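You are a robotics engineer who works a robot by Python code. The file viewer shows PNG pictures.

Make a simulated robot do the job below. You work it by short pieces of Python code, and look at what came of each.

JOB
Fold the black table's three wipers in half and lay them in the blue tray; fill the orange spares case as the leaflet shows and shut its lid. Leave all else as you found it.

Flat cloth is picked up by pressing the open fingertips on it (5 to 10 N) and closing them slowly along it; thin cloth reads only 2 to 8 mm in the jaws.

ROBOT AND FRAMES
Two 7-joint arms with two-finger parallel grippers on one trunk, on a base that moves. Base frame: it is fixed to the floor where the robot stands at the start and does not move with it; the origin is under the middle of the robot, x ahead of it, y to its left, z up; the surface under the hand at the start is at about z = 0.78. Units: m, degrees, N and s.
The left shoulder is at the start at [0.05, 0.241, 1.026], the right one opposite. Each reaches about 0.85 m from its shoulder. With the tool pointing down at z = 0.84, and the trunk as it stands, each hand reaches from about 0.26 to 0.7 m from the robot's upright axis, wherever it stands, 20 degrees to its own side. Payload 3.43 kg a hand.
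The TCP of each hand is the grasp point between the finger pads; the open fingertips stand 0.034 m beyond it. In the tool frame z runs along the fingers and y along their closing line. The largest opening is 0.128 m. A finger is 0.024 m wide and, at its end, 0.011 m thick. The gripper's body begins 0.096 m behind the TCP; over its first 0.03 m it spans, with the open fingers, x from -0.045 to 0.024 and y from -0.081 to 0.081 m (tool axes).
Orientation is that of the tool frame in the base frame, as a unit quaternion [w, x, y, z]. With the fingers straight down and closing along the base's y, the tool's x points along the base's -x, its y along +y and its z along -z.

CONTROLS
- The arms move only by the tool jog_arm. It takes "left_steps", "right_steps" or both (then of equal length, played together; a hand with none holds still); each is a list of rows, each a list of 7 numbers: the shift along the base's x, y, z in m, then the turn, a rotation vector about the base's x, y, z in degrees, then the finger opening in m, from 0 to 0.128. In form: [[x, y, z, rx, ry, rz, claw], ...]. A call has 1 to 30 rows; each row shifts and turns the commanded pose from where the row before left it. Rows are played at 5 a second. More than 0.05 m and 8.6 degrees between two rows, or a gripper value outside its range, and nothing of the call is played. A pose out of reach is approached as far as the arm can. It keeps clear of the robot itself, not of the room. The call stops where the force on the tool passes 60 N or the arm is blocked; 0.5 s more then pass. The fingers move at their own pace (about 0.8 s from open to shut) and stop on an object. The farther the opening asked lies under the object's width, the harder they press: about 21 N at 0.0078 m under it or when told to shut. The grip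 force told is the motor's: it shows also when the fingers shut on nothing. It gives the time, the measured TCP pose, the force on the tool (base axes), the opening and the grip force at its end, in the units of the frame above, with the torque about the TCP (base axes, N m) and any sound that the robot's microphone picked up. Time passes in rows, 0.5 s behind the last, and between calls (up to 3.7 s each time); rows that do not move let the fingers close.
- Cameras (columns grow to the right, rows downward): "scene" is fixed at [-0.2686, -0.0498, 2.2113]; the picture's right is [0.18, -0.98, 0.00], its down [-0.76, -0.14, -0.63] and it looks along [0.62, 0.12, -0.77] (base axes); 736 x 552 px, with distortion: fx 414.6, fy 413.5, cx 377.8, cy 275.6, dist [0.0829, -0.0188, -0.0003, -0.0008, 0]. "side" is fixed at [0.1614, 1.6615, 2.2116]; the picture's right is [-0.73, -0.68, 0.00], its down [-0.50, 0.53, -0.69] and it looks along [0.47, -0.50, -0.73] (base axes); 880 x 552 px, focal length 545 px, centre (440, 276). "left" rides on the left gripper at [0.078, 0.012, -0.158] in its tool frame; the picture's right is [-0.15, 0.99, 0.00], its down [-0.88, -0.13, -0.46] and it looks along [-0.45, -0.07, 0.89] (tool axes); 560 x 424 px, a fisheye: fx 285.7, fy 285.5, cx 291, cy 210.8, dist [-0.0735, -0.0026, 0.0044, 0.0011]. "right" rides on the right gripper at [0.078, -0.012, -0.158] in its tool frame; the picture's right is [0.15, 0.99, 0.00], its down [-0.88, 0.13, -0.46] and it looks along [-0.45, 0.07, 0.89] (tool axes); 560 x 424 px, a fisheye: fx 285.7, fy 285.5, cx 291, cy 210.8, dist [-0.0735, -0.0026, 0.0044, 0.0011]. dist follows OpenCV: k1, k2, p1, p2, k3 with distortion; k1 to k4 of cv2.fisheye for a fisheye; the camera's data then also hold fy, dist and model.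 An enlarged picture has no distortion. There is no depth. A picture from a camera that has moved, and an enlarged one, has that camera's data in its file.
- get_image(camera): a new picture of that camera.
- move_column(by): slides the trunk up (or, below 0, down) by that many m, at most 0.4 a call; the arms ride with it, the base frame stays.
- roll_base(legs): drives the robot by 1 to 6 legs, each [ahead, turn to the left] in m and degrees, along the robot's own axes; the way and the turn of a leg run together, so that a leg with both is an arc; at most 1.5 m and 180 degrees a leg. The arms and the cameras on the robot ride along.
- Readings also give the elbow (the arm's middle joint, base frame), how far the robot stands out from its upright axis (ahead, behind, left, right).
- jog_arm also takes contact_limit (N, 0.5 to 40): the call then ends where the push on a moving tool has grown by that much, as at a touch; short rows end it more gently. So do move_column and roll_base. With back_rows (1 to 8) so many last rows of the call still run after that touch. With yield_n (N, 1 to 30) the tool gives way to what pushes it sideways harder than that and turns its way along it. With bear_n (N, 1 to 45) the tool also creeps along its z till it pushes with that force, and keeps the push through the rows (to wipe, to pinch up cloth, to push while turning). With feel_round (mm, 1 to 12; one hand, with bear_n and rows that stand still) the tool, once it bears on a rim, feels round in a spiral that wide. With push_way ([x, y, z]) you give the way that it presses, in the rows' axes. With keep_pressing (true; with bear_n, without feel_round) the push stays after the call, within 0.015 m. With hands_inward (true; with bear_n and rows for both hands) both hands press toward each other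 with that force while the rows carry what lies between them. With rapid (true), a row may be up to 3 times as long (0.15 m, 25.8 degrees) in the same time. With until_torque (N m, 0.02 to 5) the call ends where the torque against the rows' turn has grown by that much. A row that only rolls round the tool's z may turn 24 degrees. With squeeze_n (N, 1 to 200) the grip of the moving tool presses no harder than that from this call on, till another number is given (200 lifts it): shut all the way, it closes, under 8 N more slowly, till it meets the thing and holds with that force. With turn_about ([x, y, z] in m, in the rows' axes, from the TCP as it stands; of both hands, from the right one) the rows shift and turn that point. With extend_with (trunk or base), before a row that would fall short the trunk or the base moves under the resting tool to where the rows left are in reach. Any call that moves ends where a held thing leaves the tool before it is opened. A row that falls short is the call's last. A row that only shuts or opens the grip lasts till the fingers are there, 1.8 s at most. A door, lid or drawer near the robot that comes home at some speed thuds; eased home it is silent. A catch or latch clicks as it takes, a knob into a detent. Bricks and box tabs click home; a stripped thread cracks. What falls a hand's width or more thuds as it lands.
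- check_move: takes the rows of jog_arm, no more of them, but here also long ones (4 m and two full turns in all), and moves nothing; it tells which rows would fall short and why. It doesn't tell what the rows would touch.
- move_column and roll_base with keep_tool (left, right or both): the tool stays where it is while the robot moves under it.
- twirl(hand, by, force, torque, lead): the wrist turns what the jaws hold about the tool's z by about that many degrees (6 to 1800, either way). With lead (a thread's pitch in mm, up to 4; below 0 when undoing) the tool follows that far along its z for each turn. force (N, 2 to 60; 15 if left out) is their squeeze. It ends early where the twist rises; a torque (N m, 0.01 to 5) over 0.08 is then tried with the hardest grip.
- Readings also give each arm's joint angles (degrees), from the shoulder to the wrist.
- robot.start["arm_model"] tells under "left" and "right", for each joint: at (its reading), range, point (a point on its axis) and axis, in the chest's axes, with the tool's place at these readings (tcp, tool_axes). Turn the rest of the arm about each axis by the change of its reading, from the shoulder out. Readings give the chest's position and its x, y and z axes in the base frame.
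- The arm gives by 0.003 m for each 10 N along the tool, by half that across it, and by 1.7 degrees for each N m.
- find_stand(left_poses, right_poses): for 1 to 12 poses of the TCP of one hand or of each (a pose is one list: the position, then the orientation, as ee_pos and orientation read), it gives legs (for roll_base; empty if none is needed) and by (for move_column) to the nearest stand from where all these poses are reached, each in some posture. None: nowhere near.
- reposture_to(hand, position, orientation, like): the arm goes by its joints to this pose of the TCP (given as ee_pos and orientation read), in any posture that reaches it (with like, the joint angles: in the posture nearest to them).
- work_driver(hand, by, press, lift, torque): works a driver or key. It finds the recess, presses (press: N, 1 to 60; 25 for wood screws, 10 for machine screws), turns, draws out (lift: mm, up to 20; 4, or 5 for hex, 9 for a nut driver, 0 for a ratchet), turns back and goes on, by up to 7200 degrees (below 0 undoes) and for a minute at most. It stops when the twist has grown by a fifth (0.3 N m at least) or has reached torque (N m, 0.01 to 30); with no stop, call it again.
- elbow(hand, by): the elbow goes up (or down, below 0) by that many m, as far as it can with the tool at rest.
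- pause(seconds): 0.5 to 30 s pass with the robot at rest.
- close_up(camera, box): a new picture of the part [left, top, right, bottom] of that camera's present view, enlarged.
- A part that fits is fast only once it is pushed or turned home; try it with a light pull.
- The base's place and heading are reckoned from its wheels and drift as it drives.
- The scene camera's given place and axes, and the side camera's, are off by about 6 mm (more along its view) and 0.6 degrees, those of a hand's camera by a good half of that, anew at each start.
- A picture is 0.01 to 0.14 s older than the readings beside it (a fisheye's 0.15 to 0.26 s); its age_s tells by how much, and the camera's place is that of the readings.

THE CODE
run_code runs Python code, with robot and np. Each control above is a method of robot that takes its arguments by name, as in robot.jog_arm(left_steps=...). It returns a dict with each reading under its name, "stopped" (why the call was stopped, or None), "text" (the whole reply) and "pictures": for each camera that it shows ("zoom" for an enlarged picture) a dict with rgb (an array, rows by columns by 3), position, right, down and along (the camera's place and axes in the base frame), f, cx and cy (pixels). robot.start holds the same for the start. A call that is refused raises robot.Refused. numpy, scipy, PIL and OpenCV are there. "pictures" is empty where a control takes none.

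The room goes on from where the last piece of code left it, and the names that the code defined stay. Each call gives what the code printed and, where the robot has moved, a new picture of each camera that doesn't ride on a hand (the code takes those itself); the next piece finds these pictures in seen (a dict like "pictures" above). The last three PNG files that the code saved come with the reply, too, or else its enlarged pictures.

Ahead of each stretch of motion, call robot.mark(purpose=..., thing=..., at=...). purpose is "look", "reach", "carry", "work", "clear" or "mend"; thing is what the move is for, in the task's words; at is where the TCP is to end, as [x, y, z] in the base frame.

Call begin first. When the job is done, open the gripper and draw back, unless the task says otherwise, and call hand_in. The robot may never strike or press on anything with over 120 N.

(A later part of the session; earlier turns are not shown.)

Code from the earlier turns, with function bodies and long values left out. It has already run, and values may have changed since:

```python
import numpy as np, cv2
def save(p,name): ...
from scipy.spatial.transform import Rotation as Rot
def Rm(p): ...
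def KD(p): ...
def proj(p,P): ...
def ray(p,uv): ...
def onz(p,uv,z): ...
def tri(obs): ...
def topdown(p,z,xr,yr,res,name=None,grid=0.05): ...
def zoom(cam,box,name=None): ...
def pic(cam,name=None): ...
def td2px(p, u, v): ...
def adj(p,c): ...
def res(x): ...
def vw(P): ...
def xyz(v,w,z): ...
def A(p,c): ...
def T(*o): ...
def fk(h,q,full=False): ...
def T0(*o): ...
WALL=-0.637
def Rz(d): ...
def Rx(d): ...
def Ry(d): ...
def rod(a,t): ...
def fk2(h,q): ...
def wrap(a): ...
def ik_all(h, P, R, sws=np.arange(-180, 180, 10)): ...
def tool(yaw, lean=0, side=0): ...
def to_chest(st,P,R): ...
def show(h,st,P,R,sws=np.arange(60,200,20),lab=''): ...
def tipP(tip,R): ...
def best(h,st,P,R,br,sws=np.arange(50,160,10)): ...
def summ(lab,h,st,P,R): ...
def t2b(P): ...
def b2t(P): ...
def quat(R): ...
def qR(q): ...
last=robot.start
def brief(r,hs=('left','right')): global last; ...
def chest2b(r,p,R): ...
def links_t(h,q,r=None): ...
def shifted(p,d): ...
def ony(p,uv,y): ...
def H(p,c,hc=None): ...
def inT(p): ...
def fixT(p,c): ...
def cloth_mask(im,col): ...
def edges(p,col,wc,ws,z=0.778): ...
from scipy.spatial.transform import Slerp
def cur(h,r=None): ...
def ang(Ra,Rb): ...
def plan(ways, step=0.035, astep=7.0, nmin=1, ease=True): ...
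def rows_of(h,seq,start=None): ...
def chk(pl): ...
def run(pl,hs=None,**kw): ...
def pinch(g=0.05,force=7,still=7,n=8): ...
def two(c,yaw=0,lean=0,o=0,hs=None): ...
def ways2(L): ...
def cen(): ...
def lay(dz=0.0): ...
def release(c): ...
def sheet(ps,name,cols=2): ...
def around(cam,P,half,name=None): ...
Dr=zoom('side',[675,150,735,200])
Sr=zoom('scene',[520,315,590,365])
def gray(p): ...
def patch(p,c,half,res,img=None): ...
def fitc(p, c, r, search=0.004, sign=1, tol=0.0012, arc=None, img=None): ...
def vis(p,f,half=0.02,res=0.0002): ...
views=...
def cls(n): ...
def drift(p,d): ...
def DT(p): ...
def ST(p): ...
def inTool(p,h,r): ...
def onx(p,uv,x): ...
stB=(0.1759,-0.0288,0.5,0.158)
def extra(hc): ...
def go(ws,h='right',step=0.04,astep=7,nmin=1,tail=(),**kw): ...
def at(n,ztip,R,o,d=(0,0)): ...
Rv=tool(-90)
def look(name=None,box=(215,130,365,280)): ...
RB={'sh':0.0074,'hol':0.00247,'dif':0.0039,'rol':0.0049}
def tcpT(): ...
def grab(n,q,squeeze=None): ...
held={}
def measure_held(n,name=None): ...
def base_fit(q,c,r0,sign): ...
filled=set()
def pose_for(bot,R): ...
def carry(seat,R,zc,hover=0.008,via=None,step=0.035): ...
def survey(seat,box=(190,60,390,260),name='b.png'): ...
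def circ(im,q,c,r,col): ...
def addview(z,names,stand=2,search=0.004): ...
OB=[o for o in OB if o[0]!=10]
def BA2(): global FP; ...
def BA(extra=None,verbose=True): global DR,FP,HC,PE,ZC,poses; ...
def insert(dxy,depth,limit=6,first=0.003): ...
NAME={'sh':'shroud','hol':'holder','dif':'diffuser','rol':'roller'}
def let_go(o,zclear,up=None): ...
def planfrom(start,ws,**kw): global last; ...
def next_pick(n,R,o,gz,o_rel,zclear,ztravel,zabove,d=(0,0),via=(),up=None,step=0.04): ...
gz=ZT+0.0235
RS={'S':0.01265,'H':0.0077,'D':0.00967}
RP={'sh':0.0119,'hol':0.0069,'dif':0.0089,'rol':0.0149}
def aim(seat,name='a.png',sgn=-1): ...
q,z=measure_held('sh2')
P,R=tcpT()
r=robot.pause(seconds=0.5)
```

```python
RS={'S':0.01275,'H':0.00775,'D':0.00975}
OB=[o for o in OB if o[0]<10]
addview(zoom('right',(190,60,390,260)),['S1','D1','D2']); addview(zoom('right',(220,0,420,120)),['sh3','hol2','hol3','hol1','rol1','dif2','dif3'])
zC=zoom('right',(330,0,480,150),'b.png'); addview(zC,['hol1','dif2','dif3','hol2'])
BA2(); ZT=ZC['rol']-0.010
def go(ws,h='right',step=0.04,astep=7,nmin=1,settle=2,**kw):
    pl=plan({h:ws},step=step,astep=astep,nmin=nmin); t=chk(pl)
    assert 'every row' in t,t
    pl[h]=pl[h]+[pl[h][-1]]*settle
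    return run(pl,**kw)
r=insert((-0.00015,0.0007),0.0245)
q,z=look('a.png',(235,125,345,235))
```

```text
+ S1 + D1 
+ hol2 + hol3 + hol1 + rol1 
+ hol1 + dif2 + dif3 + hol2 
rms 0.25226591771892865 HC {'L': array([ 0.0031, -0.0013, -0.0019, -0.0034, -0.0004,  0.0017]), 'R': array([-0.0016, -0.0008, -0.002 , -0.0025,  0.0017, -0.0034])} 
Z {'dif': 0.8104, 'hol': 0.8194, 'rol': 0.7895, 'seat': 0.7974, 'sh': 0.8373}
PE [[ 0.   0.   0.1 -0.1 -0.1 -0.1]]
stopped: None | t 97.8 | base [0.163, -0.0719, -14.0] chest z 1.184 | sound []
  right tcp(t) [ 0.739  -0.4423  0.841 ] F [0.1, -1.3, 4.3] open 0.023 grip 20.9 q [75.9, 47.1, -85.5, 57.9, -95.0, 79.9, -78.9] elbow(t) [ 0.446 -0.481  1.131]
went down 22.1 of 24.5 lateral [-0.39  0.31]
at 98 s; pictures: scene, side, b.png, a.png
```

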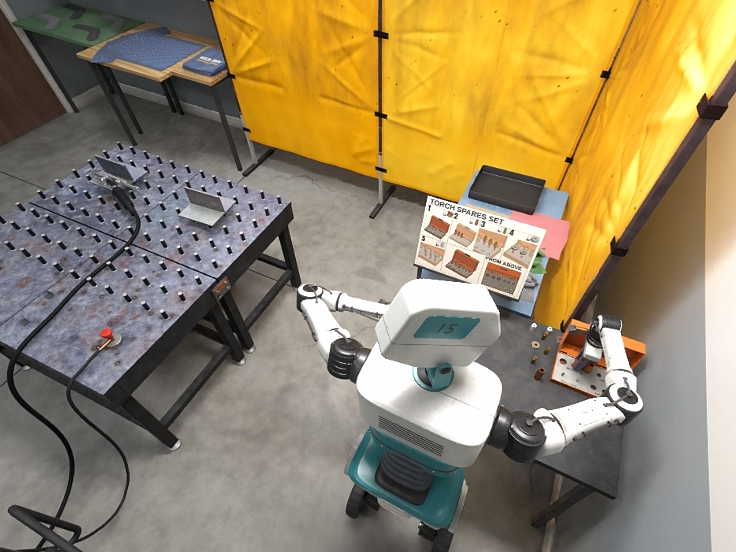

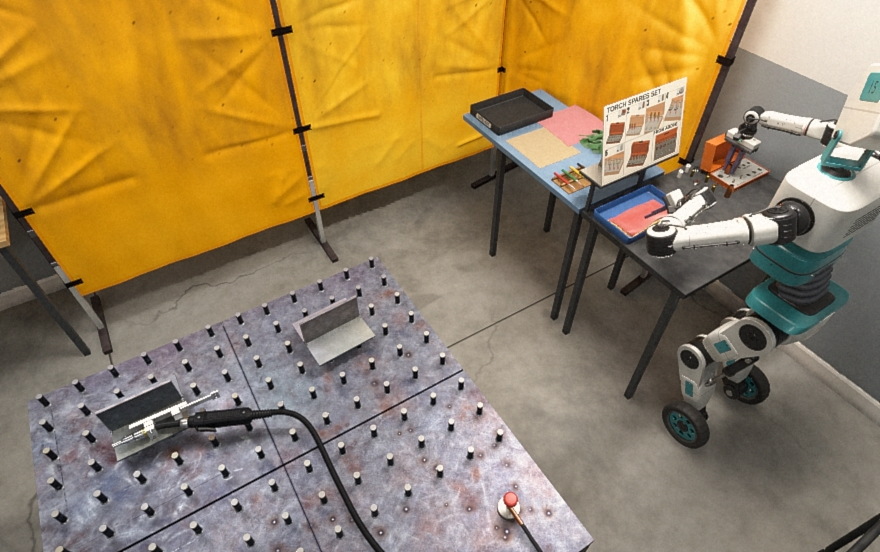

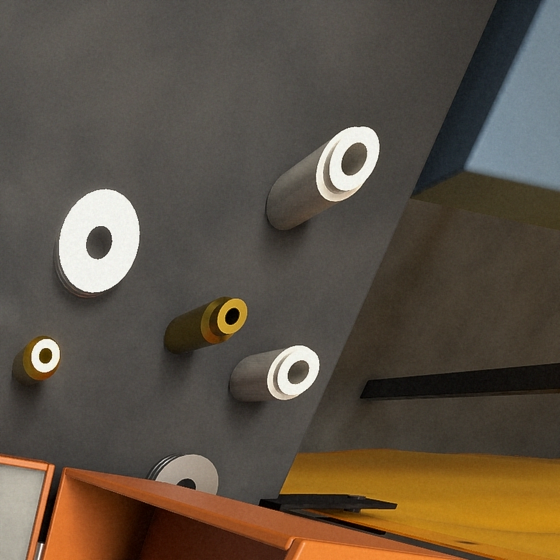

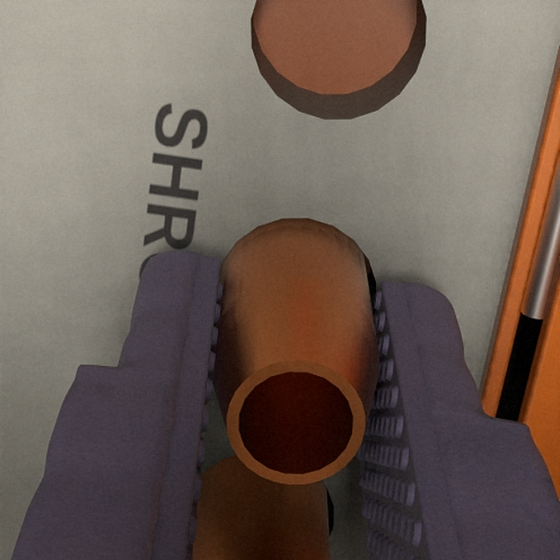

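```python
filled.add('S2')
r=next_pick('sh3',Rv,0.034,gz,0.034,0.85,0.866,0.848)
q,z=look('b.png')
f=fitc(q,FP['sh3'],0.0074); assert f['q']>0.8 and np.linalg.norm(f['c']-FP['sh3'])<0.003
r=grab('sh3',q); q,z=measure_held('sh3')
P,R=tcpT(); print(base_fit(q,P+R@held['bot'],0.0119,1))
r=carry('S1',Rv,0.838)
s,b,fh,fb=aim('S1')
```

```text
stopped: None | t 98.6 | base [0.1631, -0.0719, -14.0] chest z 1.1838 | sound []
  right tcp(t) [ 0.7387 -0.4418  0.8398] F [0.9, -1.2, 1.2] open 0.034 grip 0.0 q [75.8, 47.2, -85.5, 58.1, -95.0, 79.8, -78.8] elbow(t) [ 0.446 -0.481  1.13 ]
stopped: None | t 100.9 | base [0.163, -0.0719, -14.0] chest z 1.1837 | sound []
  right tcp(t) [ 0.6439 -0.3311  0.8373] F [-0.7, 1.1, 0.4] open 0.034 grip 0.1 q [74.3, 55.7, -88.7, 96.1, -100.1, 79.2, -48.5] elbow(t) [ 0.41  -0.512  1.132]
off (tool y, x) mm 0.39401454223281357 0.4105771128211556 q 1.0
stopped: None | t 101.7 | base [0.163, -0.0719, -14.0] chest z 1.1837 | sound []
  right tcp(t) [ 0.6438 -0.3311  0.8374] F [-1.4, 0.4, 1.5] open 0.0227 grip 21.1 q [74.2, 55.8, -88.7, 96.2, -100.2, 79.3, -48.0] elbow(t) [ 0.41  -0.513  1.132]
held top [ 0.6444 -0.331   0.8373] q 1.0 in tool [0.1981 0.5533 0.065 ] [ 0.1063  0.4828 57.9391]
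{'c': array([ 0.6442, -0.3305,  0.7795]), 'r': np.float64(0.011833899011483138), 'q': np.float64(1.0), 'sc': 0.4394843280315399}
stopped: None | t 103.8 | base [0.163, -0.0719, -14.0] chest z 1.1837 | sound []
  right tcp(t) [ 0.7397 -0.3994  0.8632] F [0.2, -0.2, -0.2] open 0.0227 grip 21.1 q [78.0, 45.7, -85.1, 64.1, -96.0, 83.3, -71.5] elbow(t) [ 0.452 -0.475  1.138]

 seat by neighbours [ 0.7395 -0.3993  0.7974]
 top slip [-0.03  0.03  0.  ] 1.0 foot by model [ 0.7398 -0.3995  0.8053] axis [0.0065 0.0051 1.    ]
 rim arc {'c': array([ 0.7396, -0.3995,  0.7974]), 'r': np.float64(0.012733201326431307), 'q': np.float64(1.0), 'sc': 0.5}
 foot arc {'c': array([ 0.7398, -0.399 ,  0.8053]), 'r': np.float64(0.01188601848919825), 'q': np.float64(1.0), 'sc': 0.4430322051048279}
 correction [-0.31  0.23]
at 104 s; pictures: scene, side, b.png, a.png
```

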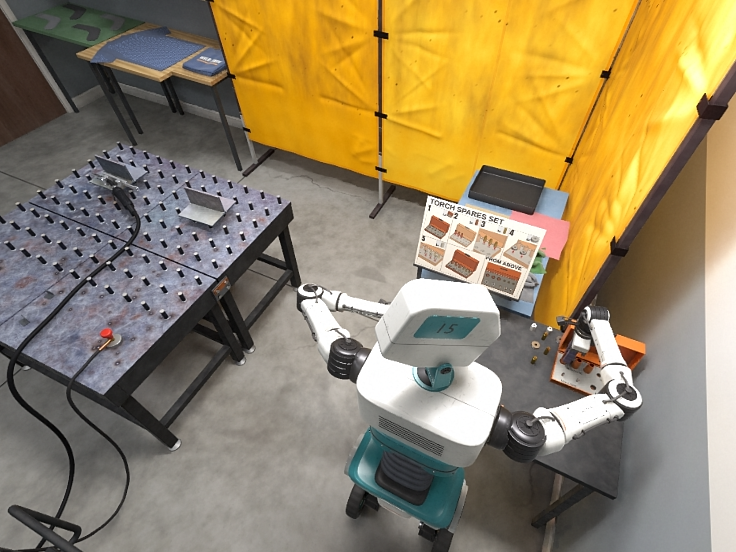

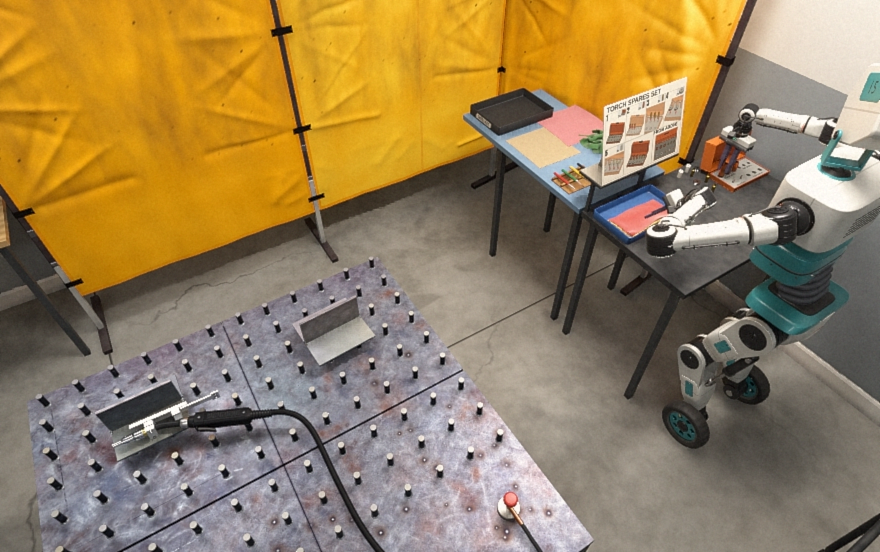

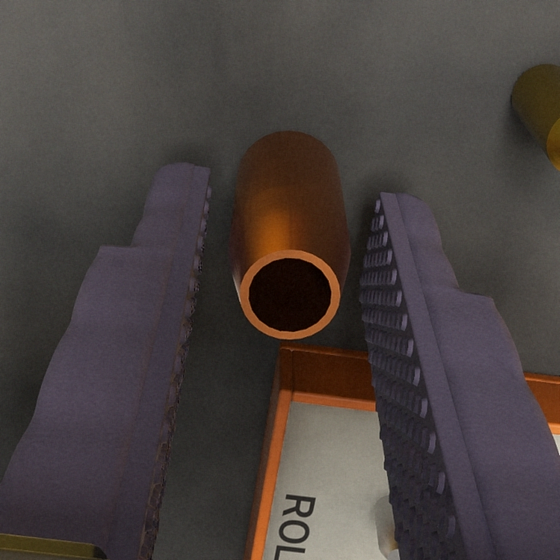

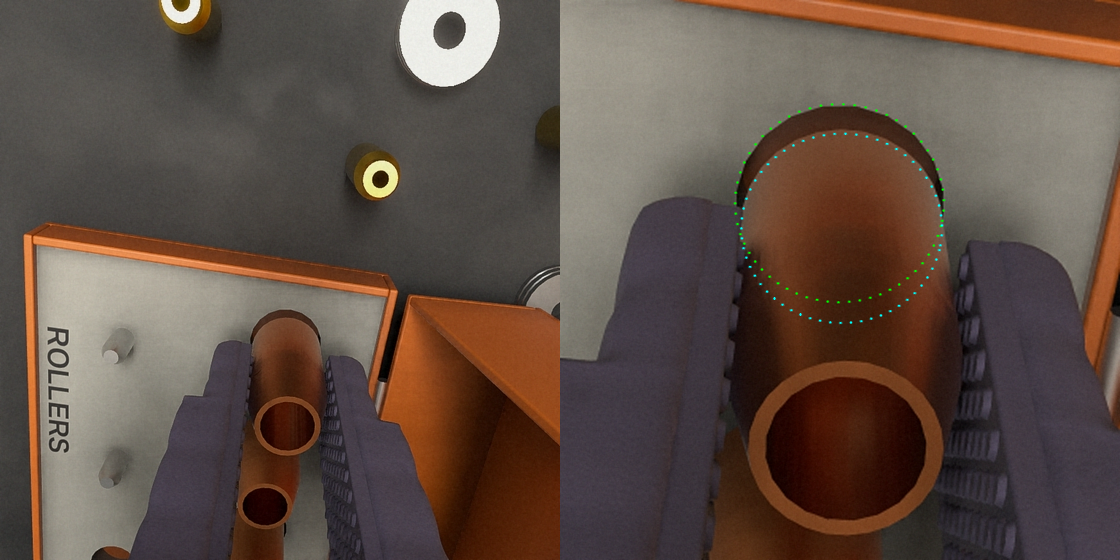

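```python
zR=zoom('right',(340,90,470,220),'a.png'); qR_=inT(H(zR,'R')); print('rol2',fitc(qR_,FP['rol2'],0.0049),FP['rol2'])
zP=zoom('right',(200,150,300,250)); qP=inT(H(zP,'R'))
r=insert((0.0,-0.0002),0.024)
p=pic('right'); qt=inTool(H(p,'R'),'right',last)
print(onx(qt,[(122,258),(470,295),(100,298),(482,328)],0.024)*1000)
Dl=zoom('side',[695,118,760,165],'b.png'); Sl=zoom('scene',[585,318,650,368],'c.png')
```

```text
rol2 {'c': array([ 0.8383, -0.375 ,  0.7894]), 'r': np.float64(0.004901024404941381), 'q': np.float64(0.7222222222222222), 'sc': 0.41685426235198975} [ 0.838  -0.3747  0.7894]
stopped: None | t 105.6 | base [0.163, -0.0719, -14.0] chest z 1.1838 | sound []
  right tcp(t) [ 0.7396 -0.4001  0.8415] F [-1.0, -1.1, 4.3] open 0.0227 grip 20.8 q [75.9, 44.9, -85.4, 62.3, -96.4, 80.8, -72.3] elbow(t) [ 0.453 -0.471  1.128]
went down 21.7 of 24.0 lateral [-0.04 -0.63]
[[  24.      -58.5674  -98.3983]
 [  24.       63.5523  -98.7089]
 [  24.      -56.9966 -117.308 ]
 [  24.       60.0368 -116.0252]]
at 106 s; pictures: scene, side, a.png, b.png, c.png
```

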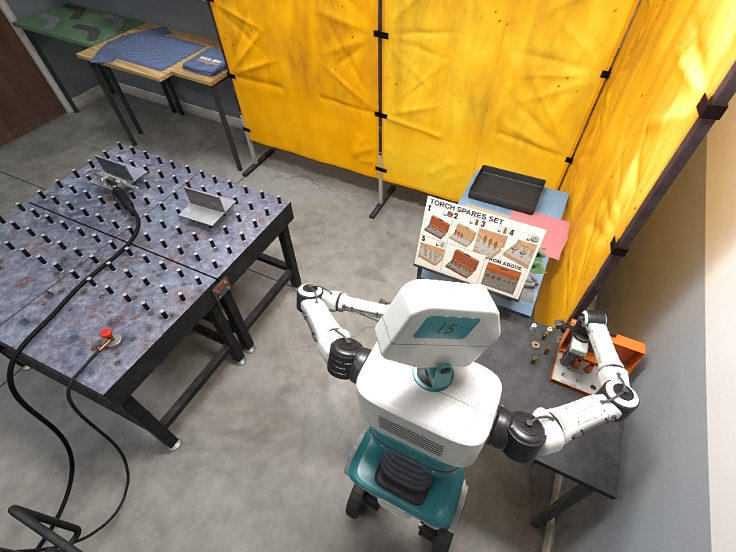

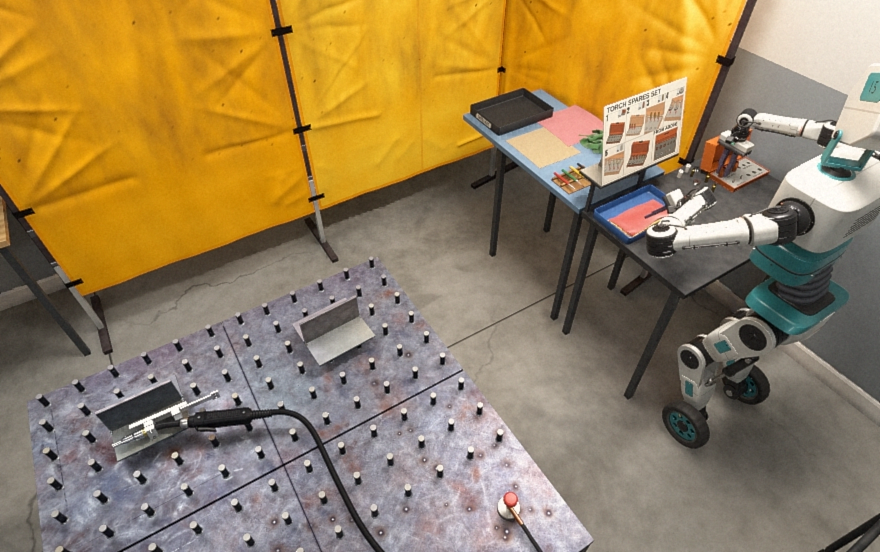

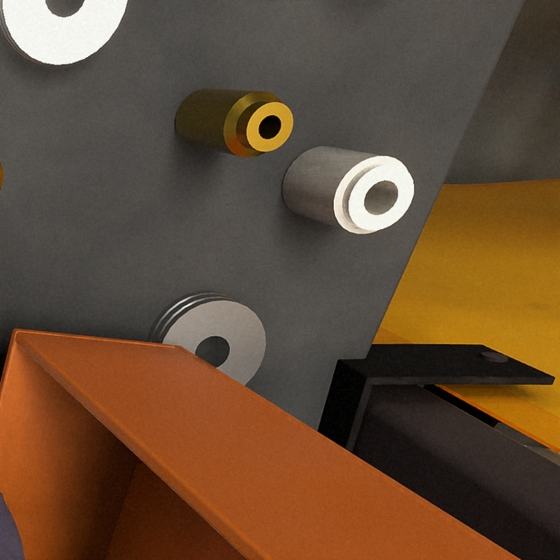

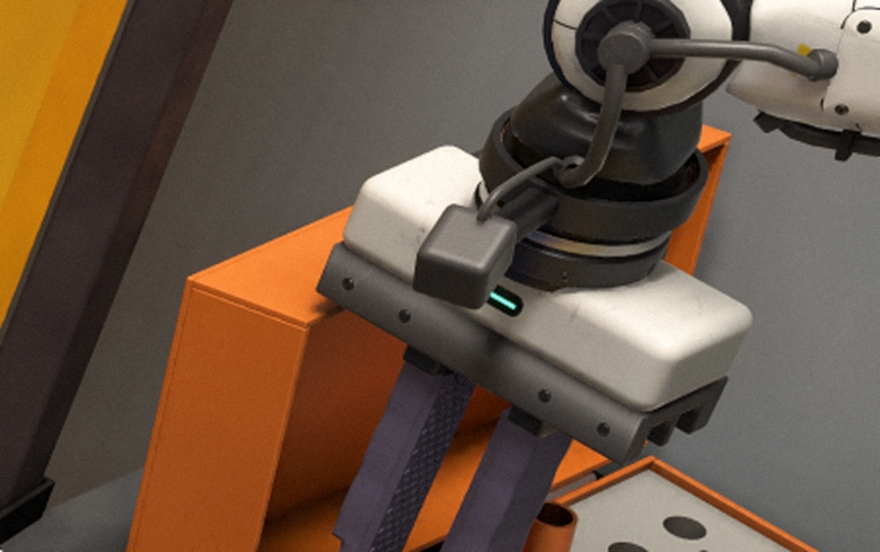

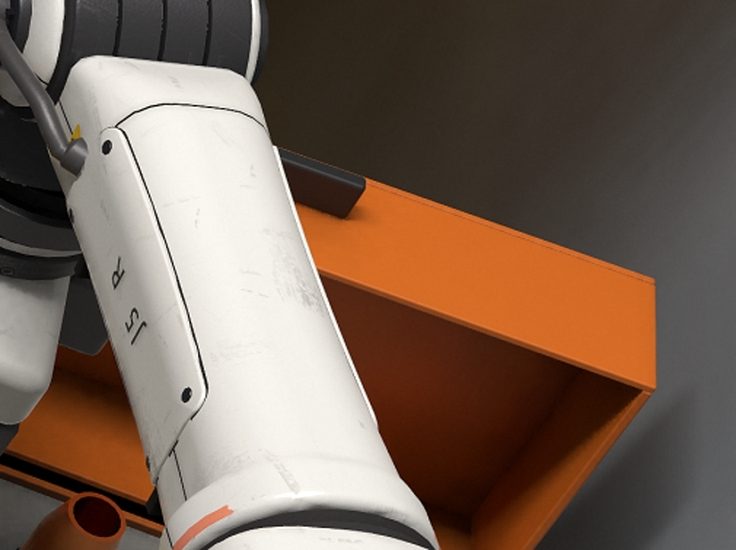

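```python
filled.add('S1')
def Rl(yaw,lam): return Rz(yaw)@tool(0,lam)
print('lid corner',tri([(qR_,(180,346)),(DT(Dr),(389,202))]),tri([(qR_,(15,329)),(DT(Dr),(499,245))]))
print('lid top',tri([(DT(Dl),(189,277)),(ST(Sr),(553,46)),(CAM(7),(476,154))]),tri([(DT(Dl),(308,327)),(ST(Sr),(533,146)),(CAM(7),(399,174))]),tri([(DT(Dl),(731,133)),(ST(Sl),(655,388))]))
print('table back',onz(qR_,[(520,0),(440,185),(370,340)],ZT))
print('bracket',tri([(qR_,(555,380)),(DT(Dr),(160,77))]),tri([(qR_,(492,357)),(DT(Dr),(159,118))]),tri([(qR_,(338,360)),(DT(Dr),(262,155))]))
```

```text
lid corner (array([ 0.8264, -0.3734,  0.7946]), [0.0001, 0.0001]) (array([ 0.7774, -0.3735,  0.8045]), [0.0004, 0.0004])
lid top (array([ 0.8497, -0.3736,  0.9171]), [0.0001, 0.0001, 0.0001]) (array([ 0.7999, -0.3738,  0.9234]), [0.0007, 0.0006, 0.001]) (array([ 0.8022, -0.6083,  0.9257]), [0.0005, 0.0005])
table back [[ 0.8872 -0.2793  0.7795]
 [ 0.888  -0.3229  0.7795]
 [ 0.8878 -0.3666  0.7795]]
bracket (array([ 0.9366, -0.367 ,  0.7915]), [0.0005, 0.0005]) (array([ 0.9297, -0.3667,  0.775 ]), [0.0002, 0.0002]) (array([ 0.883 , -0.3736,  0.7806]), [0.0022, 0.0022])
at 106 s; pictures: none, as the robot has not moved
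```

```python
def boxpts(x,y,z,d=0.003):
    ax=[np.linspace(a,b,max(2,int(np.ceil((b-a)/d))+1)) for a,b in (x,y,z)]
    G=np.stack(np.meshgrid(*ax,indexing='ij'),-1); m=np.zeros(G.shape[:3],bool); m[[0,-1]]=1; m[:,[0,-1]]=1; m[:,:,[0,-1]]=1; return G[m]
_f=np.r_[boxpts((-0.010,0.010),(0,0.011),(0.02,0.034),0.002),boxpts((-0.012,0.012),(0,0.011),(-0.008,0.02)),boxpts((-0.013,0.013),(0,0.017),(-0.097,-0.008),0.004)]
_b=np.r_[boxpts((-0.025,0.025),(-0.066,0.066),(-0.15,-0.096),0.006),boxpts((-0.046,-0.02),(-0.04,0.04),(-0.16,-0.10),0.006),boxpts((0.06,0.098),(-0.032,0.008),(-0.18,-0.145),0.008),boxpts((-0.052,0.052),(-0.052,0.052),(-0.285,-0.15),0.01)]
def handpts(P,R,o): 
    return np.r_[_f+[0,o/2,0],_f*[1,-1,1]-[0,o/2,0]]@R.T+P,_b@R.T+P
def sdbox(X,lo,hi):
    d=np.maximum(np.array(lo)-X,X-np.array(hi)); return np.linalg.norm(np.maximum(d,0),axis=1)+np.minimum(d.max(1),0)
def sdcyl(X,c,r,z0,z1):
    d=np.c_[np.hypot(X[:,0]-c[0],X[:,1]-c[1])-r,np.maximum(z0-X[:,2],X[:,2]-z1)]; return np.linalg.norm(np.maximum(d,0),axis=1)+np.minimum(d.max(1),0)
HINGE=np.array([0.7765,0,0.8025]); LID=101.0
def lidframe(X,a):
    a=np.radians(a); e1=np.array([-np.cos(a),0,np.sin(a)]); e2=np.array([np.sin(a),0,np.cos(a)]); D=X-HINGE
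    return np.c_[D@e1,X[:,1],D@e2]
ontable={'hol1','hol2','hol3','rol1','rol2','dif1','dif2','dif3'}
HT={'sh':0.058,'hol':0.04,'dif':0.031,'rol':0.01}; SP={'S':'sh','H':'hol','D':'dif','P':'rol'}
def dists(X,skip=()):
    L=lidframe(X,LID); d={}
    d['lid']=np.maximum(sdbox(L,(0.001,-0.611,0.0),(0.126,-0.3735,0.051)),-sdbox(L,(0.004,-0.608,-1),(0.123,-0.3765,0.048)))
    d['latch']=sdbox(L,(0.126,-0.518,0.025),(0.141,-0.463,0.034))
    d['case']=np.maximum(sdbox(X,(0.65,-0.611,0.77),(0.776,-0.3735,0.8025)),-sdbox(X,(0.654,-0.607,ZC['seat']),(0.772,-0.3775,1)))
    d['wall']=X[:,1]-WALL; d['table']=X[:,2]-ZT; d['post']=sdbox(X,(0.885,-0.43,0),(1.5,-0.365,2))
    d['tray']=sdbox(X,(0.643,-0.08,0.7),(0.845,0.24,0.816)); d['ledge']=sdbox(X,(0.833,-0.186,0.92),(0.95,0.25,1.24)); d['left hand']=sdbox(X,(0.35,0.105,0.85),(0.67,0.3,1.2))
    for n in ontable: d[n]=sdcyl(X,FP[n],RP[cls(n)],ZT,ZT+HT[cls(n)])
    for n in filled: c=SP[n[0]]; d[n]=sdcyl(X,FP[n],RP[c],ZT,(ZT+0.004 if c!='rol' else ZC['seat'])+HT[c])
    for n in ('P1','P2'): d['peg'+n]=sdcyl(X,FP[n],0.0042,ZT,0.815)
    return {k:v.min() for k,v in d.items() if k not in skip}
def clearance(seq,skip=(),part=None,start=None,thr=0.012,pskip=()):
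    seq=([start] if start else [])+list(seq); out={}
    for a,b in zip(seq[:-1],seq[1:]) if len(seq)>1 else [(seq[0],seq[0])]:
        S=Slerp([0,1],Rot.from_matrix([a[1],b[1]]))
        for t in (0,0.33,0.67,1):
            P=a[0]+(b[0]-a[0])*t; R=S(t).as_matrix(); o=a[2]+(b[2]-a[2])*t
            if part: o=2*RP[part]-0.001
            f,bd=handpts(P,R,o); sets=[('finger',f,skip),('body',bd,skip)]
            if part:
                th=np.linspace(0,6.28,16); c=P+R@held['bot']; sets.append(('part',c+np.c_[RP[part]*np.cos(th),RP[part]*np.sin(th),0*th],tuple(skip)+('table',)+tuple(pskip)))
            for nm,X,sk in sets:
                for k,v in dists(X,sk).items(): out[(nm,k)]=min(out.get((nm,k),1),v)
    return {f'{a}-{b}':round(float(v)*1000,1) for (a,b),v in sorted(out.items(),key=lambda kv:kv[1]) if v<thr}
for n,R in (('hol1',Rl(-45,14)),('hol2',Rl(-90,8)),('hol3',Rl(-90,0))):
    w=at(n,ZT+0.019,R,0.026); print(n,clearance([at(n,0.84,R,0.026),w])); summ(n,'right',stB,w[0],R)
for n,R in (('H3',Rl(-90,14)),('H2',Rl(-90,8)),('H1',Rl(-90,0))):
    w=at(n,ZT+0.023,R,0.024); print(n,clearance([at(n,0.87,R,0.024),w],thr=0.04)); summ(n,'right',stB,w[0],R)
```

```text
hol1 {'finger-hol1': 6.1}
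hol1 right sw 50 150 best 80 [  82.   27. -101.   55. -102.   71. -102.] m 44 elbow w min -0.394
hol2 {'finger-hol2': 6.1}
hol2 right sw 50 150 best 80 [  83.   34. -101.   62.  -95.   78.  -59.] m 37 elbow w min -0.425
hol3 {'finger-hol3': 6.1}
hol3 right sw 50 150 best 80 [  84.   44. -102.   83.  -92.   73.  -50.] m 42 elbow w min -0.473
H3 {'body-lid': -1.1, 'finger-case': 2.7, 'finger-lid': 13.4, 'finger-table': 20.6, 'body-latch': 21.9, 'body-wall': 39.9}
H3 right sw 50 150 best 80 [  79.   47.  -95.   43. -100.   75.  -90.] m 40 elbow w min -0.48
H2 {'body-lid': 1.6, 'finger-case': 3.7, 'finger-lid': 13.5, 'body-latch': 19.8, 'finger-table': 21.6}
H2 right sw 50 150 best 80 [ 80.  47. -96.  45. -93.  75. -90.] m 40 elbow w min -0.482
H1 {'finger-case': 5.1, 'body-lid': 6.3, 'finger-lid': 13.7, 'finger-S3': 17.8, 'body-latch': 20.8, 'finger-table': 23.0}
H1 right sw 50 150 best 80 [ 80.  47. -96.  44. -85.  76. -94.] m 39 elbow w min -0.483
at 106 s; pictures: none, as the robot has not moved
```

```python
for n,R in (('H3',Rl(-82,10)),('H2',Rl(-85,5)),('H1',Rl(-88,0))):
    w=at(n,ZT+0.025,R,0.024); print(n,clearance([at(n,0.87,R,0.024),w],thr=0.04)); summ(n,'right',stB,w[0],R)
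def go(ws,h='right',step=0.04,astep=7,nmin=1,settle=2,part=None,skip=(),need=0.0025,dry=False,pskip=(),**kw):
    pl=plan({h:ws},step=step,astep=astep,nmin=nmin); t=chk(pl)
    cl=clearance(pl[h],skip,part,cur(h),pskip=pskip); print('rows',len(pl[h]),'clearance',cl)
    assert 'every row' in t,t
    assert all(v>=need*1000 for v in cl.values()),'too close'
    if dry: return pl
    pl[h]=pl[h]+[pl[h][-1]]*settle
    return run(pl,**kw)
def next_pick(n,R,o,gz,o_rel,zclear,ztravel,zabove,d=(0,0),via=(),up=None,step=0.04,lead=0.025,skip=(),opened=False):
    seq,w0=let_go(o_rel,zclear,up)
    if not opened: run({'right':seq[:1]})
    tgt=at(n,gz,R,o,d); t0=w0[0]+0.034*w0[1][:,2]; t1=np.r_[FP[n][:2]+np.array(d),0]
    tv=[w[0]+0.034*w[1][:,2] for w in via]
    u0=np.r_[((tv[0] if via else t1)-t0)[:2],0]; u0/=np.linalg.norm(u0); u1=np.r_[(t1-(tv[-1] if via else t0))[:2],0]; u1/=np.linalg.norm(u1)
    Ra=Slerp([0,1],Rot.from_matrix([w0[1],via[0][1] if via else R]))(0.1).as_matrix(); Rb=Slerp([0,1],Rot.from_matrix([via[-1][1] if via else w0[1],R]))(0.85).as_matrix()
    ws=[w0,(tipP(np.r_[(t0+u0*lead)[:2],ztravel],Ra),Ra,o_rel),*via,(tipP(np.r_[(t1-u1*lead)[:2],max(zabove+0.012,ztravel-0.02)],Rb),Rb,o),at(n,zabove,R,o,d),tgt]
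    robot.mark(purpose='reach',thing=NAME[cls(n)],at=list(map(float,t2b(tgt[0]))))
    return go(ws,step=step,skip=skip)
def vp(v,w,z,R,o): return (tipP([v,w,z],R),R,o)
r=next_pick('hol1',Rl(-45,10),0.028,ZT+0.021,0.034,0.85,0.862,0.832,via=[vp(0.765,-0.335,0.858,Rl(-68,5),0.03)],lead=0.02)
q,z=look('a.png'); print(fitc(q,FP['hol1'],RB['hol']),FP['hol1']); pic('right','b.png')
```

```text
H3 {'body-lid': 2.4, 'finger-case': 5.4, 'finger-lid': 12.5, 'finger-table': 23.3, 'body-wall': 24.7, 'body-latch': 29.0, 'finger-wall': 39.2}
H3 right sw 50 150 best 80 [  79.   48.  -95.   42.  -95.   74. -102.] m 40 elbow w min -0.486
H2 {'body-lid': 5.9, 'finger-case': 6.2, 'finger-lid': 12.9, 'body-latch': 23.5, 'finger-table': 24.1}
H2 right sw 50 150 best 80 [ 80.  48. -96.  42. -90.  75. -99.] m 40 elbow w min -0.484
H1 {'finger-case': 7.1, 'body-lid': 8.3, 'finger-lid': 13.3, 'finger-S3': 17.8, 'body-latch': 21.3, 'finger-table': 25.0}
H1 right sw 50 150 best 80 [ 80.  48. -96.  44. -85.  76. -96.] m 39 elbow w min -0.483
stopped: None | t 106.5 | base [0.1631, -0.0719, -14.0] chest z 1.1837 | sound []
  right tcp(t) [ 0.7398 -0.4     0.8403] F [-0.2, -1.0, 0.7] open 0.0338 grip 0.0 q [75.8, 44.9, -85.4, 62.4, -96.5, 80.7, -72.2] elbow(t) [ 0.453 -0.471  1.128]
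rows 11 clearance {'finger-S1': 4.0, 'finger-case': 4.3, 'finger-hol1': 6.6, 'finger-lid': 7.8, 'body-lid': 9.9}
stopped: None | t 109.2 | base [0.163, -0.0719, -14.0] chest z 1.1838 | sound []
  right tcp(t) [ 0.8139 -0.3123  0.8337] F [0.4, -1.2, 0.7] open 0.0278 grip 0.1 q [78.0, 25.6, -89.7, 48.4, -104.5, 75.8, -109.4] elbow(t) [ 0.508 -0.382  1.124]
{'c': array([ 0.8225, -0.3165,  0.8194]), 'r': np.float64(0.002456827519057657), 'q': np.float64(1.0), 'sc': 0.5} [ 0.8189 -0.3166  0.8194]
at 109 s; pictures: scene, side, a.png, b.png
```

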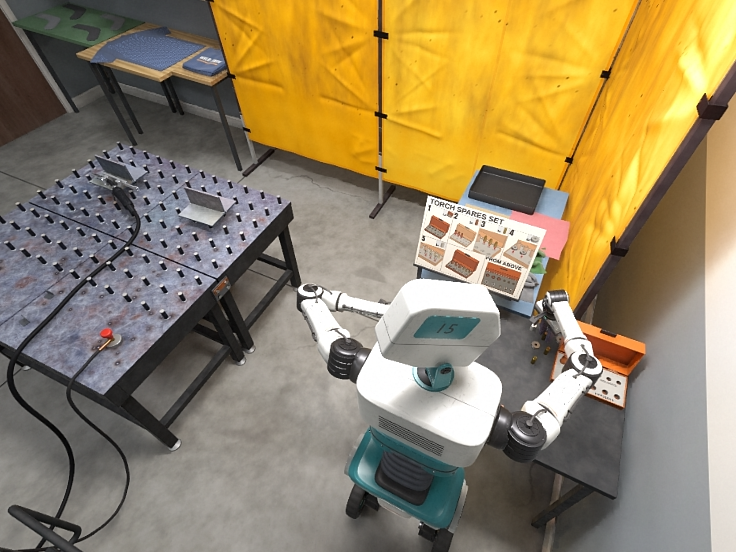

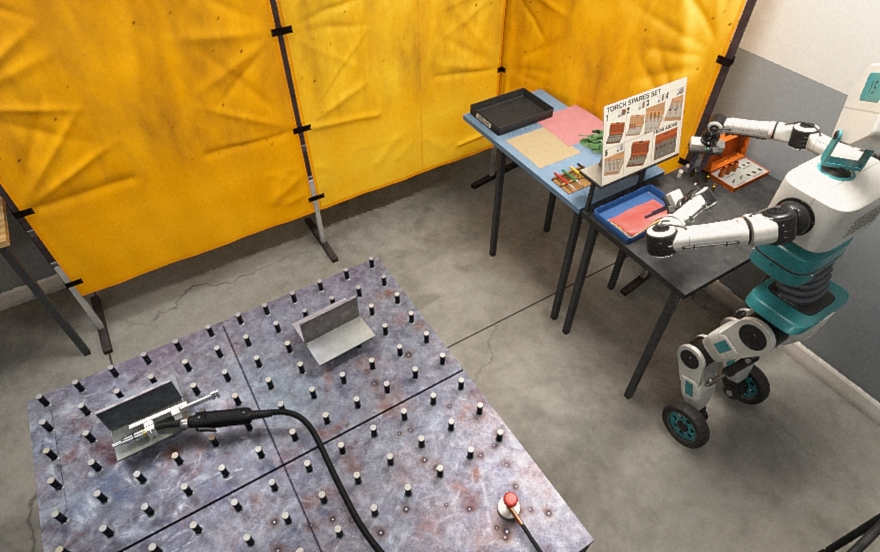

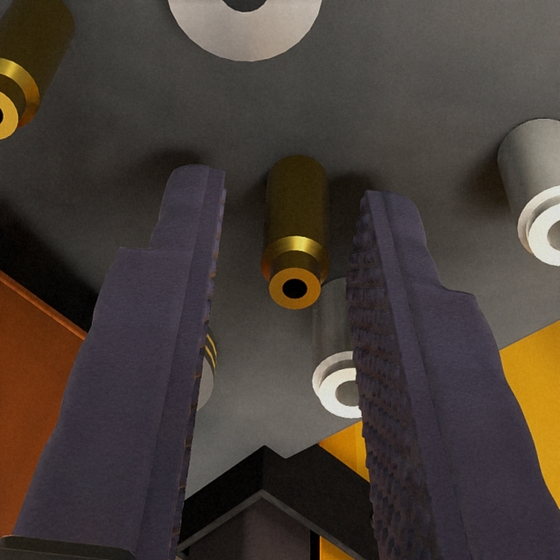

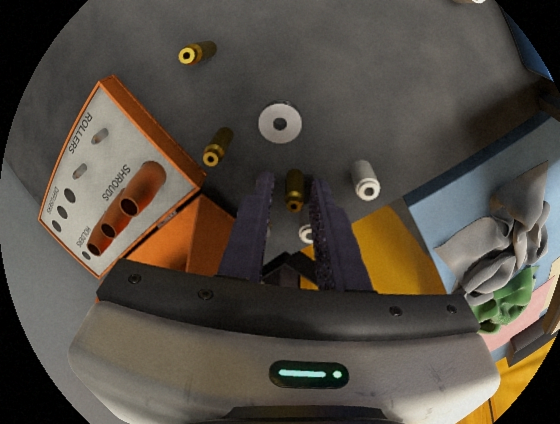

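```python
z1=zoom('right',(160,20,400,260)); addview(z1,['hol1','hol2','hol3','rol1','dif2'],search=0.005)
z2=zoom('right',(30,120,190,280),'a.png'); addview(z2,['D1','D2','D3','H3'],search=0.005)
for vi in (len(views)-2,len(views)-1):
    q=inT(H(views[vi][2],'R'))
    for o in OB:
        if o[0]==vi: print(o[1],((onz(q,o[2],FP[o[1]][2])[0]-FP[o[1]])*1000).round(2),round(o[3]*2000,2))
BA2(); ZT=ZC['rol']-0.010
for vi in (len(views)-2,len(views)-1):
    q=inT(H(views[vi][2],'R'))
    for o in OB:
        if o[0]==vi: print(o[1],((onz(q,o[2],FP[o[1]][2])[0]-FP[o[1]])*1000).round(2))
print(FP['hol1'],FP['H3'],last['chest position'],last['chest axes'])
```

```text
+ hol1 + hol2 + hol3 + rol1 + dif2 
+ D1 + D2 + D3 + H3 
hol1 [3.59 0.03 0.  ] 4.89
hol2 [ 3.42 -0.14  0.  ] 4.91
hol3 [ 3.15 -0.03  0.  ] 4.93
rol1 [3.36 0.03 0.  ] 9.89
dif2 [3.55 0.19 0.  ] 7.86
D1 [ 3.07 -1.29  0.  ] 19.57
D2 [ 3.13 -1.57  0.  ] 19.54
D3 [ 3.14 -1.89  0.  ] 19.56
H3 [ 3.4 -1.6  0. ] 15.59
rms 0.3010102731316607 HC {'L': array([ 0.003 , -0.0037, -0.0032, -0.0038, -0.0019,  0.0047]), 'R': array([-0.0013, -0.0037, -0.0035, -0.0031,  0.0004,  0.0002])} 
Z {'dif': 0.8106, 'hol': 0.8196, 'rol': 0.7896, 'seat': 0.7976, 'sh': 0.8375}
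PE [[ 0.3 -0.2  0.  -0.6 -0.5  0. ]
 [-0.3  0.2  0.   0.7  0.2 -0.3]]
hol1 [ 0.37 -0.31  0.  ]
hol2 [ 0.39 -0.36  0.  ]
hol3 [ 0.35 -0.33  0.  ]
rol1 [ 0.34 -0.35  0.  ]
dif2 [ 0.33 -0.31  0.  ]
D1 [ 0.37 -0.61  0.  ]
D2 [ 0.38 -0.68  0.  ]
D3 [ 0.39 -0.78  0.  ]
H3 [ 0.41 -0.67  0.  ]
[ 0.8193 -0.3141  0.8196] [ 0.7398 -0.582   0.7976] [0.1614, -0.0699, 1.1838] [[0.9695, -0.245, 0.0001], [0.245, 0.9695, 0.0], [-0.0001, 0.0, 1.0]]
at 109 s; pictures: a.png
```

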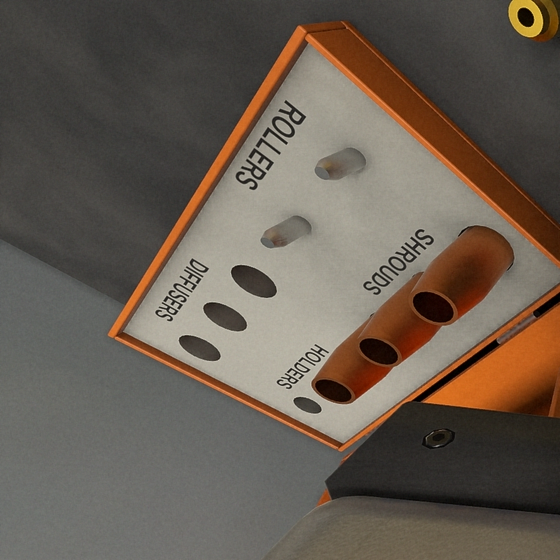

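```python
_d0=dists
def setoff():
    global OFF; OFF=np.r_[FP['S1'][:2]-[0.7395,-0.3993],0]; print('OFF',OFF)
setoff()
def dists(X,skip=()):
    Y=X-OFF; L=lidframe(Y,LID); d={}
    d['lid']=np.maximum(sdbox(L,(0.001,-0.611,0.0),(0.126,-0.3735,0.051)),-sdbox(L,(0.004,-0.608,-1),(0.123,-0.3765,0.048)))
    d['latch']=sdbox(L,(0.126,-0.518,0.025),(0.141,-0.463,0.034))
    d['case']=np.maximum(sdbox(Y,(0.65,-0.611,0.77),(0.776,-0.3735,0.8025)),-sdbox(Y,(0.654,-0.607,ZC['seat']),(0.772,-0.3775,1)))
    d['wall']=Y[:,1]-WALL; d['table']=X[:,2]-ZT; d['post']=sdbox(Y,(0.885,-0.43,0),(1.5,-0.365,2))
    d['tray']=sdbox(X,(0.643,-0.08,0.7),(0.845,0.24,0.816)); d['ledge']=sdbox(X,(0.833,-0.186,0.92),(0.95,0.25,1.24)); d['left hand']=sdbox(X,(0.35,0.105,0.85),(0.67,0.3,1.2))
    for n in ontable: d[n]=sdcyl(X,FP[n],RP[cls(n)],ZT,ZT+HT[cls(n)])
    for n in filled: c=SP[n[0]]; d[n]=sdcyl(X,FP[n],RP[c],ZT,(ZT+0.004 if c!='rol' else ZC['seat'])+HT[c])
    for n in ('P1','P2'): d['peg'+n]=sdcyl(X,FP[n],0.0042,ZT,0.815)
    return {k:v.min() for k,v in d.items() if k not in skip}
def carry(seat,R,zc,hover=0.008,via=(),step=0.04,zup=None,zdown=None,lead=0.02,**kw):
    # via: (v,w,z of the foot,R)
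    P,R0_=tcpT(); b=P+R0_@held['bot']; s=FP[seat]
    u0=np.r_[(np.array(via[0][:2]) if via else s[:2])-b[:2],0]; u0/=np.linalg.norm(u0)
    u1=np.r_[s[:2]-(np.array(via[-1][:2]) if via else b[:2]),0]; u1/=np.linalg.norm(u1)
    zup=zup or zc-0.022; zdown=zdown or max(zc-0.02,s[2]+hover+0.006)
    Ra=Slerp([0,1],Rot.from_matrix([R0_,via[0][3] if via else R]))(0.2 if via else 0.08).as_matrix()
    ws=[pose_for([b[0],b[1],zup],R0_),pose_for(np.r_[(b+u0*lead)[:2],min(zc,zup+0.022)],Ra)]+[pose_for(v_[:3],v_[3]) for v_ in via]
    ws+=[pose_for(np.r_[(s-u1*lead)[:2],min(zc,zdown+0.02)],R),pose_for([s[0],s[1],zdown],R),pose_for([s[0],s[1],s[2]+hover],R)]
    ontable.discard(held['n'])
    robot.mark(purpose='carry',thing=NAME[cls(held['n'])],at=list(map(float,t2b(ws[-1][0]-[0,0,0.02]))))
    return go(ws,step=step,part=cls(held['n']),**kw)
q,z=look()
r=grab('hol1',q); q,z=measure_held('hol1','b.png')
P,R=tcpT(); print(base_fit(q,P+R@held['bot'],0.0069,1))
```

```text
OFF [0.0002 0.0028 0.    ]
off (tool y, x) mm 2.591331970200175 -3.102363181398985 q 1.0
stopped: None | t 110.1 | base [0.163, -0.0719, -14.0] chest z 1.1837 | sound []
  right tcp(t) [ 0.816  -0.3104  0.8337] F [-0.5, -1.8, -0.5] open 0.0127 grip 20.8 q [78.0, 25.0, -89.6, 47.4, -104.4, 75.8, -109.8] elbow(t) [ 0.509 -0.38   1.124]
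held top [ 0.8205 -0.3136  0.8196] q 1.0 in tool [-2.9345  0.9039 14.854 ] [ 3.9916  0.9847 54.2259]
{'c': array([ 0.82  , -0.314 ,  0.7796]), 'r': np.float64(0.00739457604685322), 'q': np.float64(0.9), 'sc': 0.46321144700050354}
at 110 s; pictures: scene, side, b.png
```

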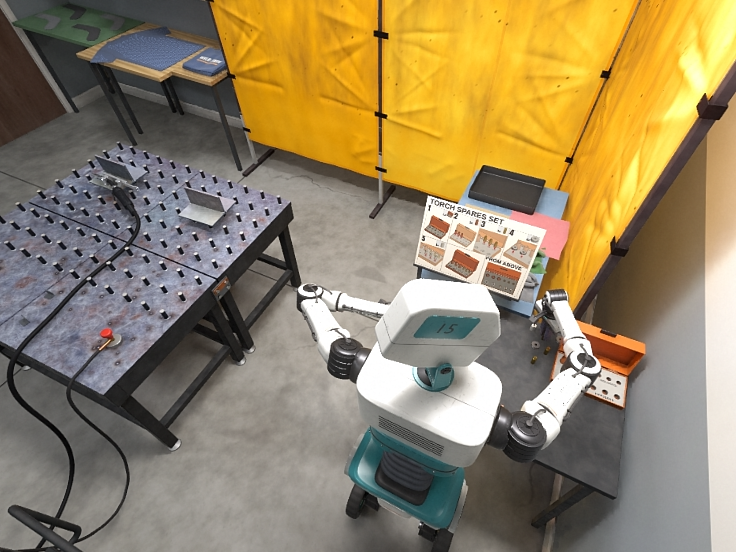

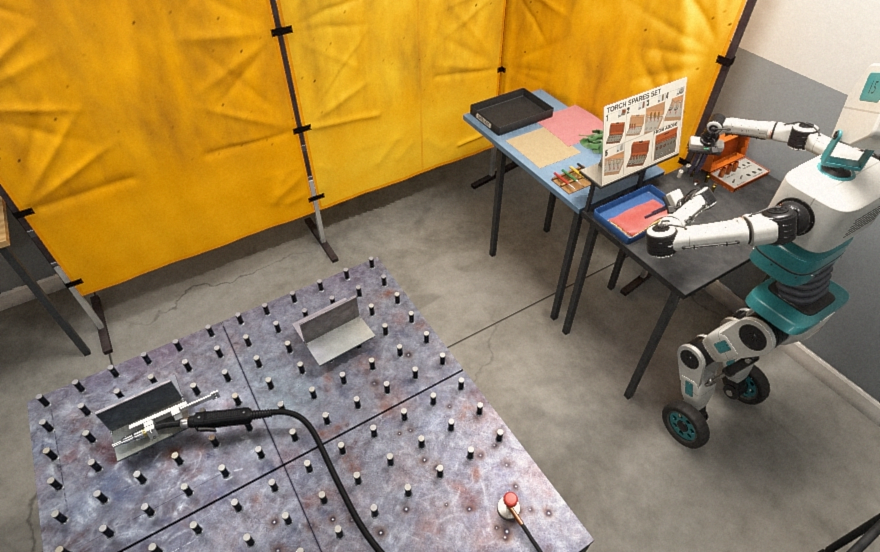

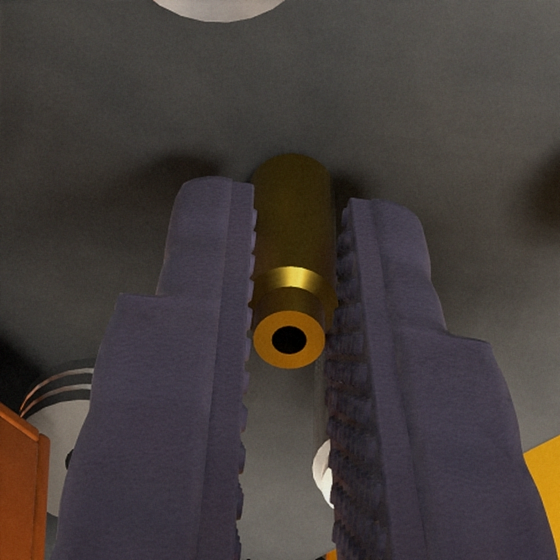

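```python
RP['hol']=0.007
Rg=held['R']; Ry_=lambda dy: Rz(dy)@Rg
r=carry('H3',Ry_(-37),0.856,via=[(0.755,-0.325,0.852,Ry_(-25)),(0.733,-0.40,0.858,Ry_(-37)),(0.733,-0.50,0.857,Ry_(-37))],zup=0.815,zdown=0.826)
s,b,fh,fb=aim('H3')
```

```text
rows 14 clearance {'part-case': 8.0}
stopped: None | t 113.4 | base [0.163, -0.0719, -14.0] chest z 1.1837 | sound []
  right tcp(t) [ 0.7382 -0.5772  0.8589] F [1.3, -1.0, 0.2] open 0.0127 grip 20.9 q [78.8, 49.3, -87.9, 43.5, -100.2, 78.1, -101.7] elbow(t) [ 0.439 -0.489  1.142]
   H1 [-0.03 -0.16] 15.45;   H2 [-0.01 -0.14] 15.44;   D1 [ 0.08 -0.16] 19.38;   D2 [ 0.09 -0.12] 19.37;   D3 [ 0.12 -0.1 ] 19.37;
 seat by neighbours [ 0.7398 -0.5822  0.7976]
 top slip [-0.64  0.83  0.  ] 1.0 foot by model [ 0.74   -0.5824  0.8048] axis [-0.0032 -0.0016  1.    ]
 rim arc {'c': array([ 0.7399, -0.5822,  0.7976]), 'r': np.float64(0.007730500221691517), 'q': np.float64(1.0), 'sc': 0.5}
 foot arc {'c': array([ 0.7388, -0.5812,  0.8048]), 'r': np.float64(0.0069512337749096705), 'q': np.float64(1.0), 'sc': 0.22113275527954102}
 correction [-0.23  0.29]
at 113 s; pictures: scene, side, a.png
```

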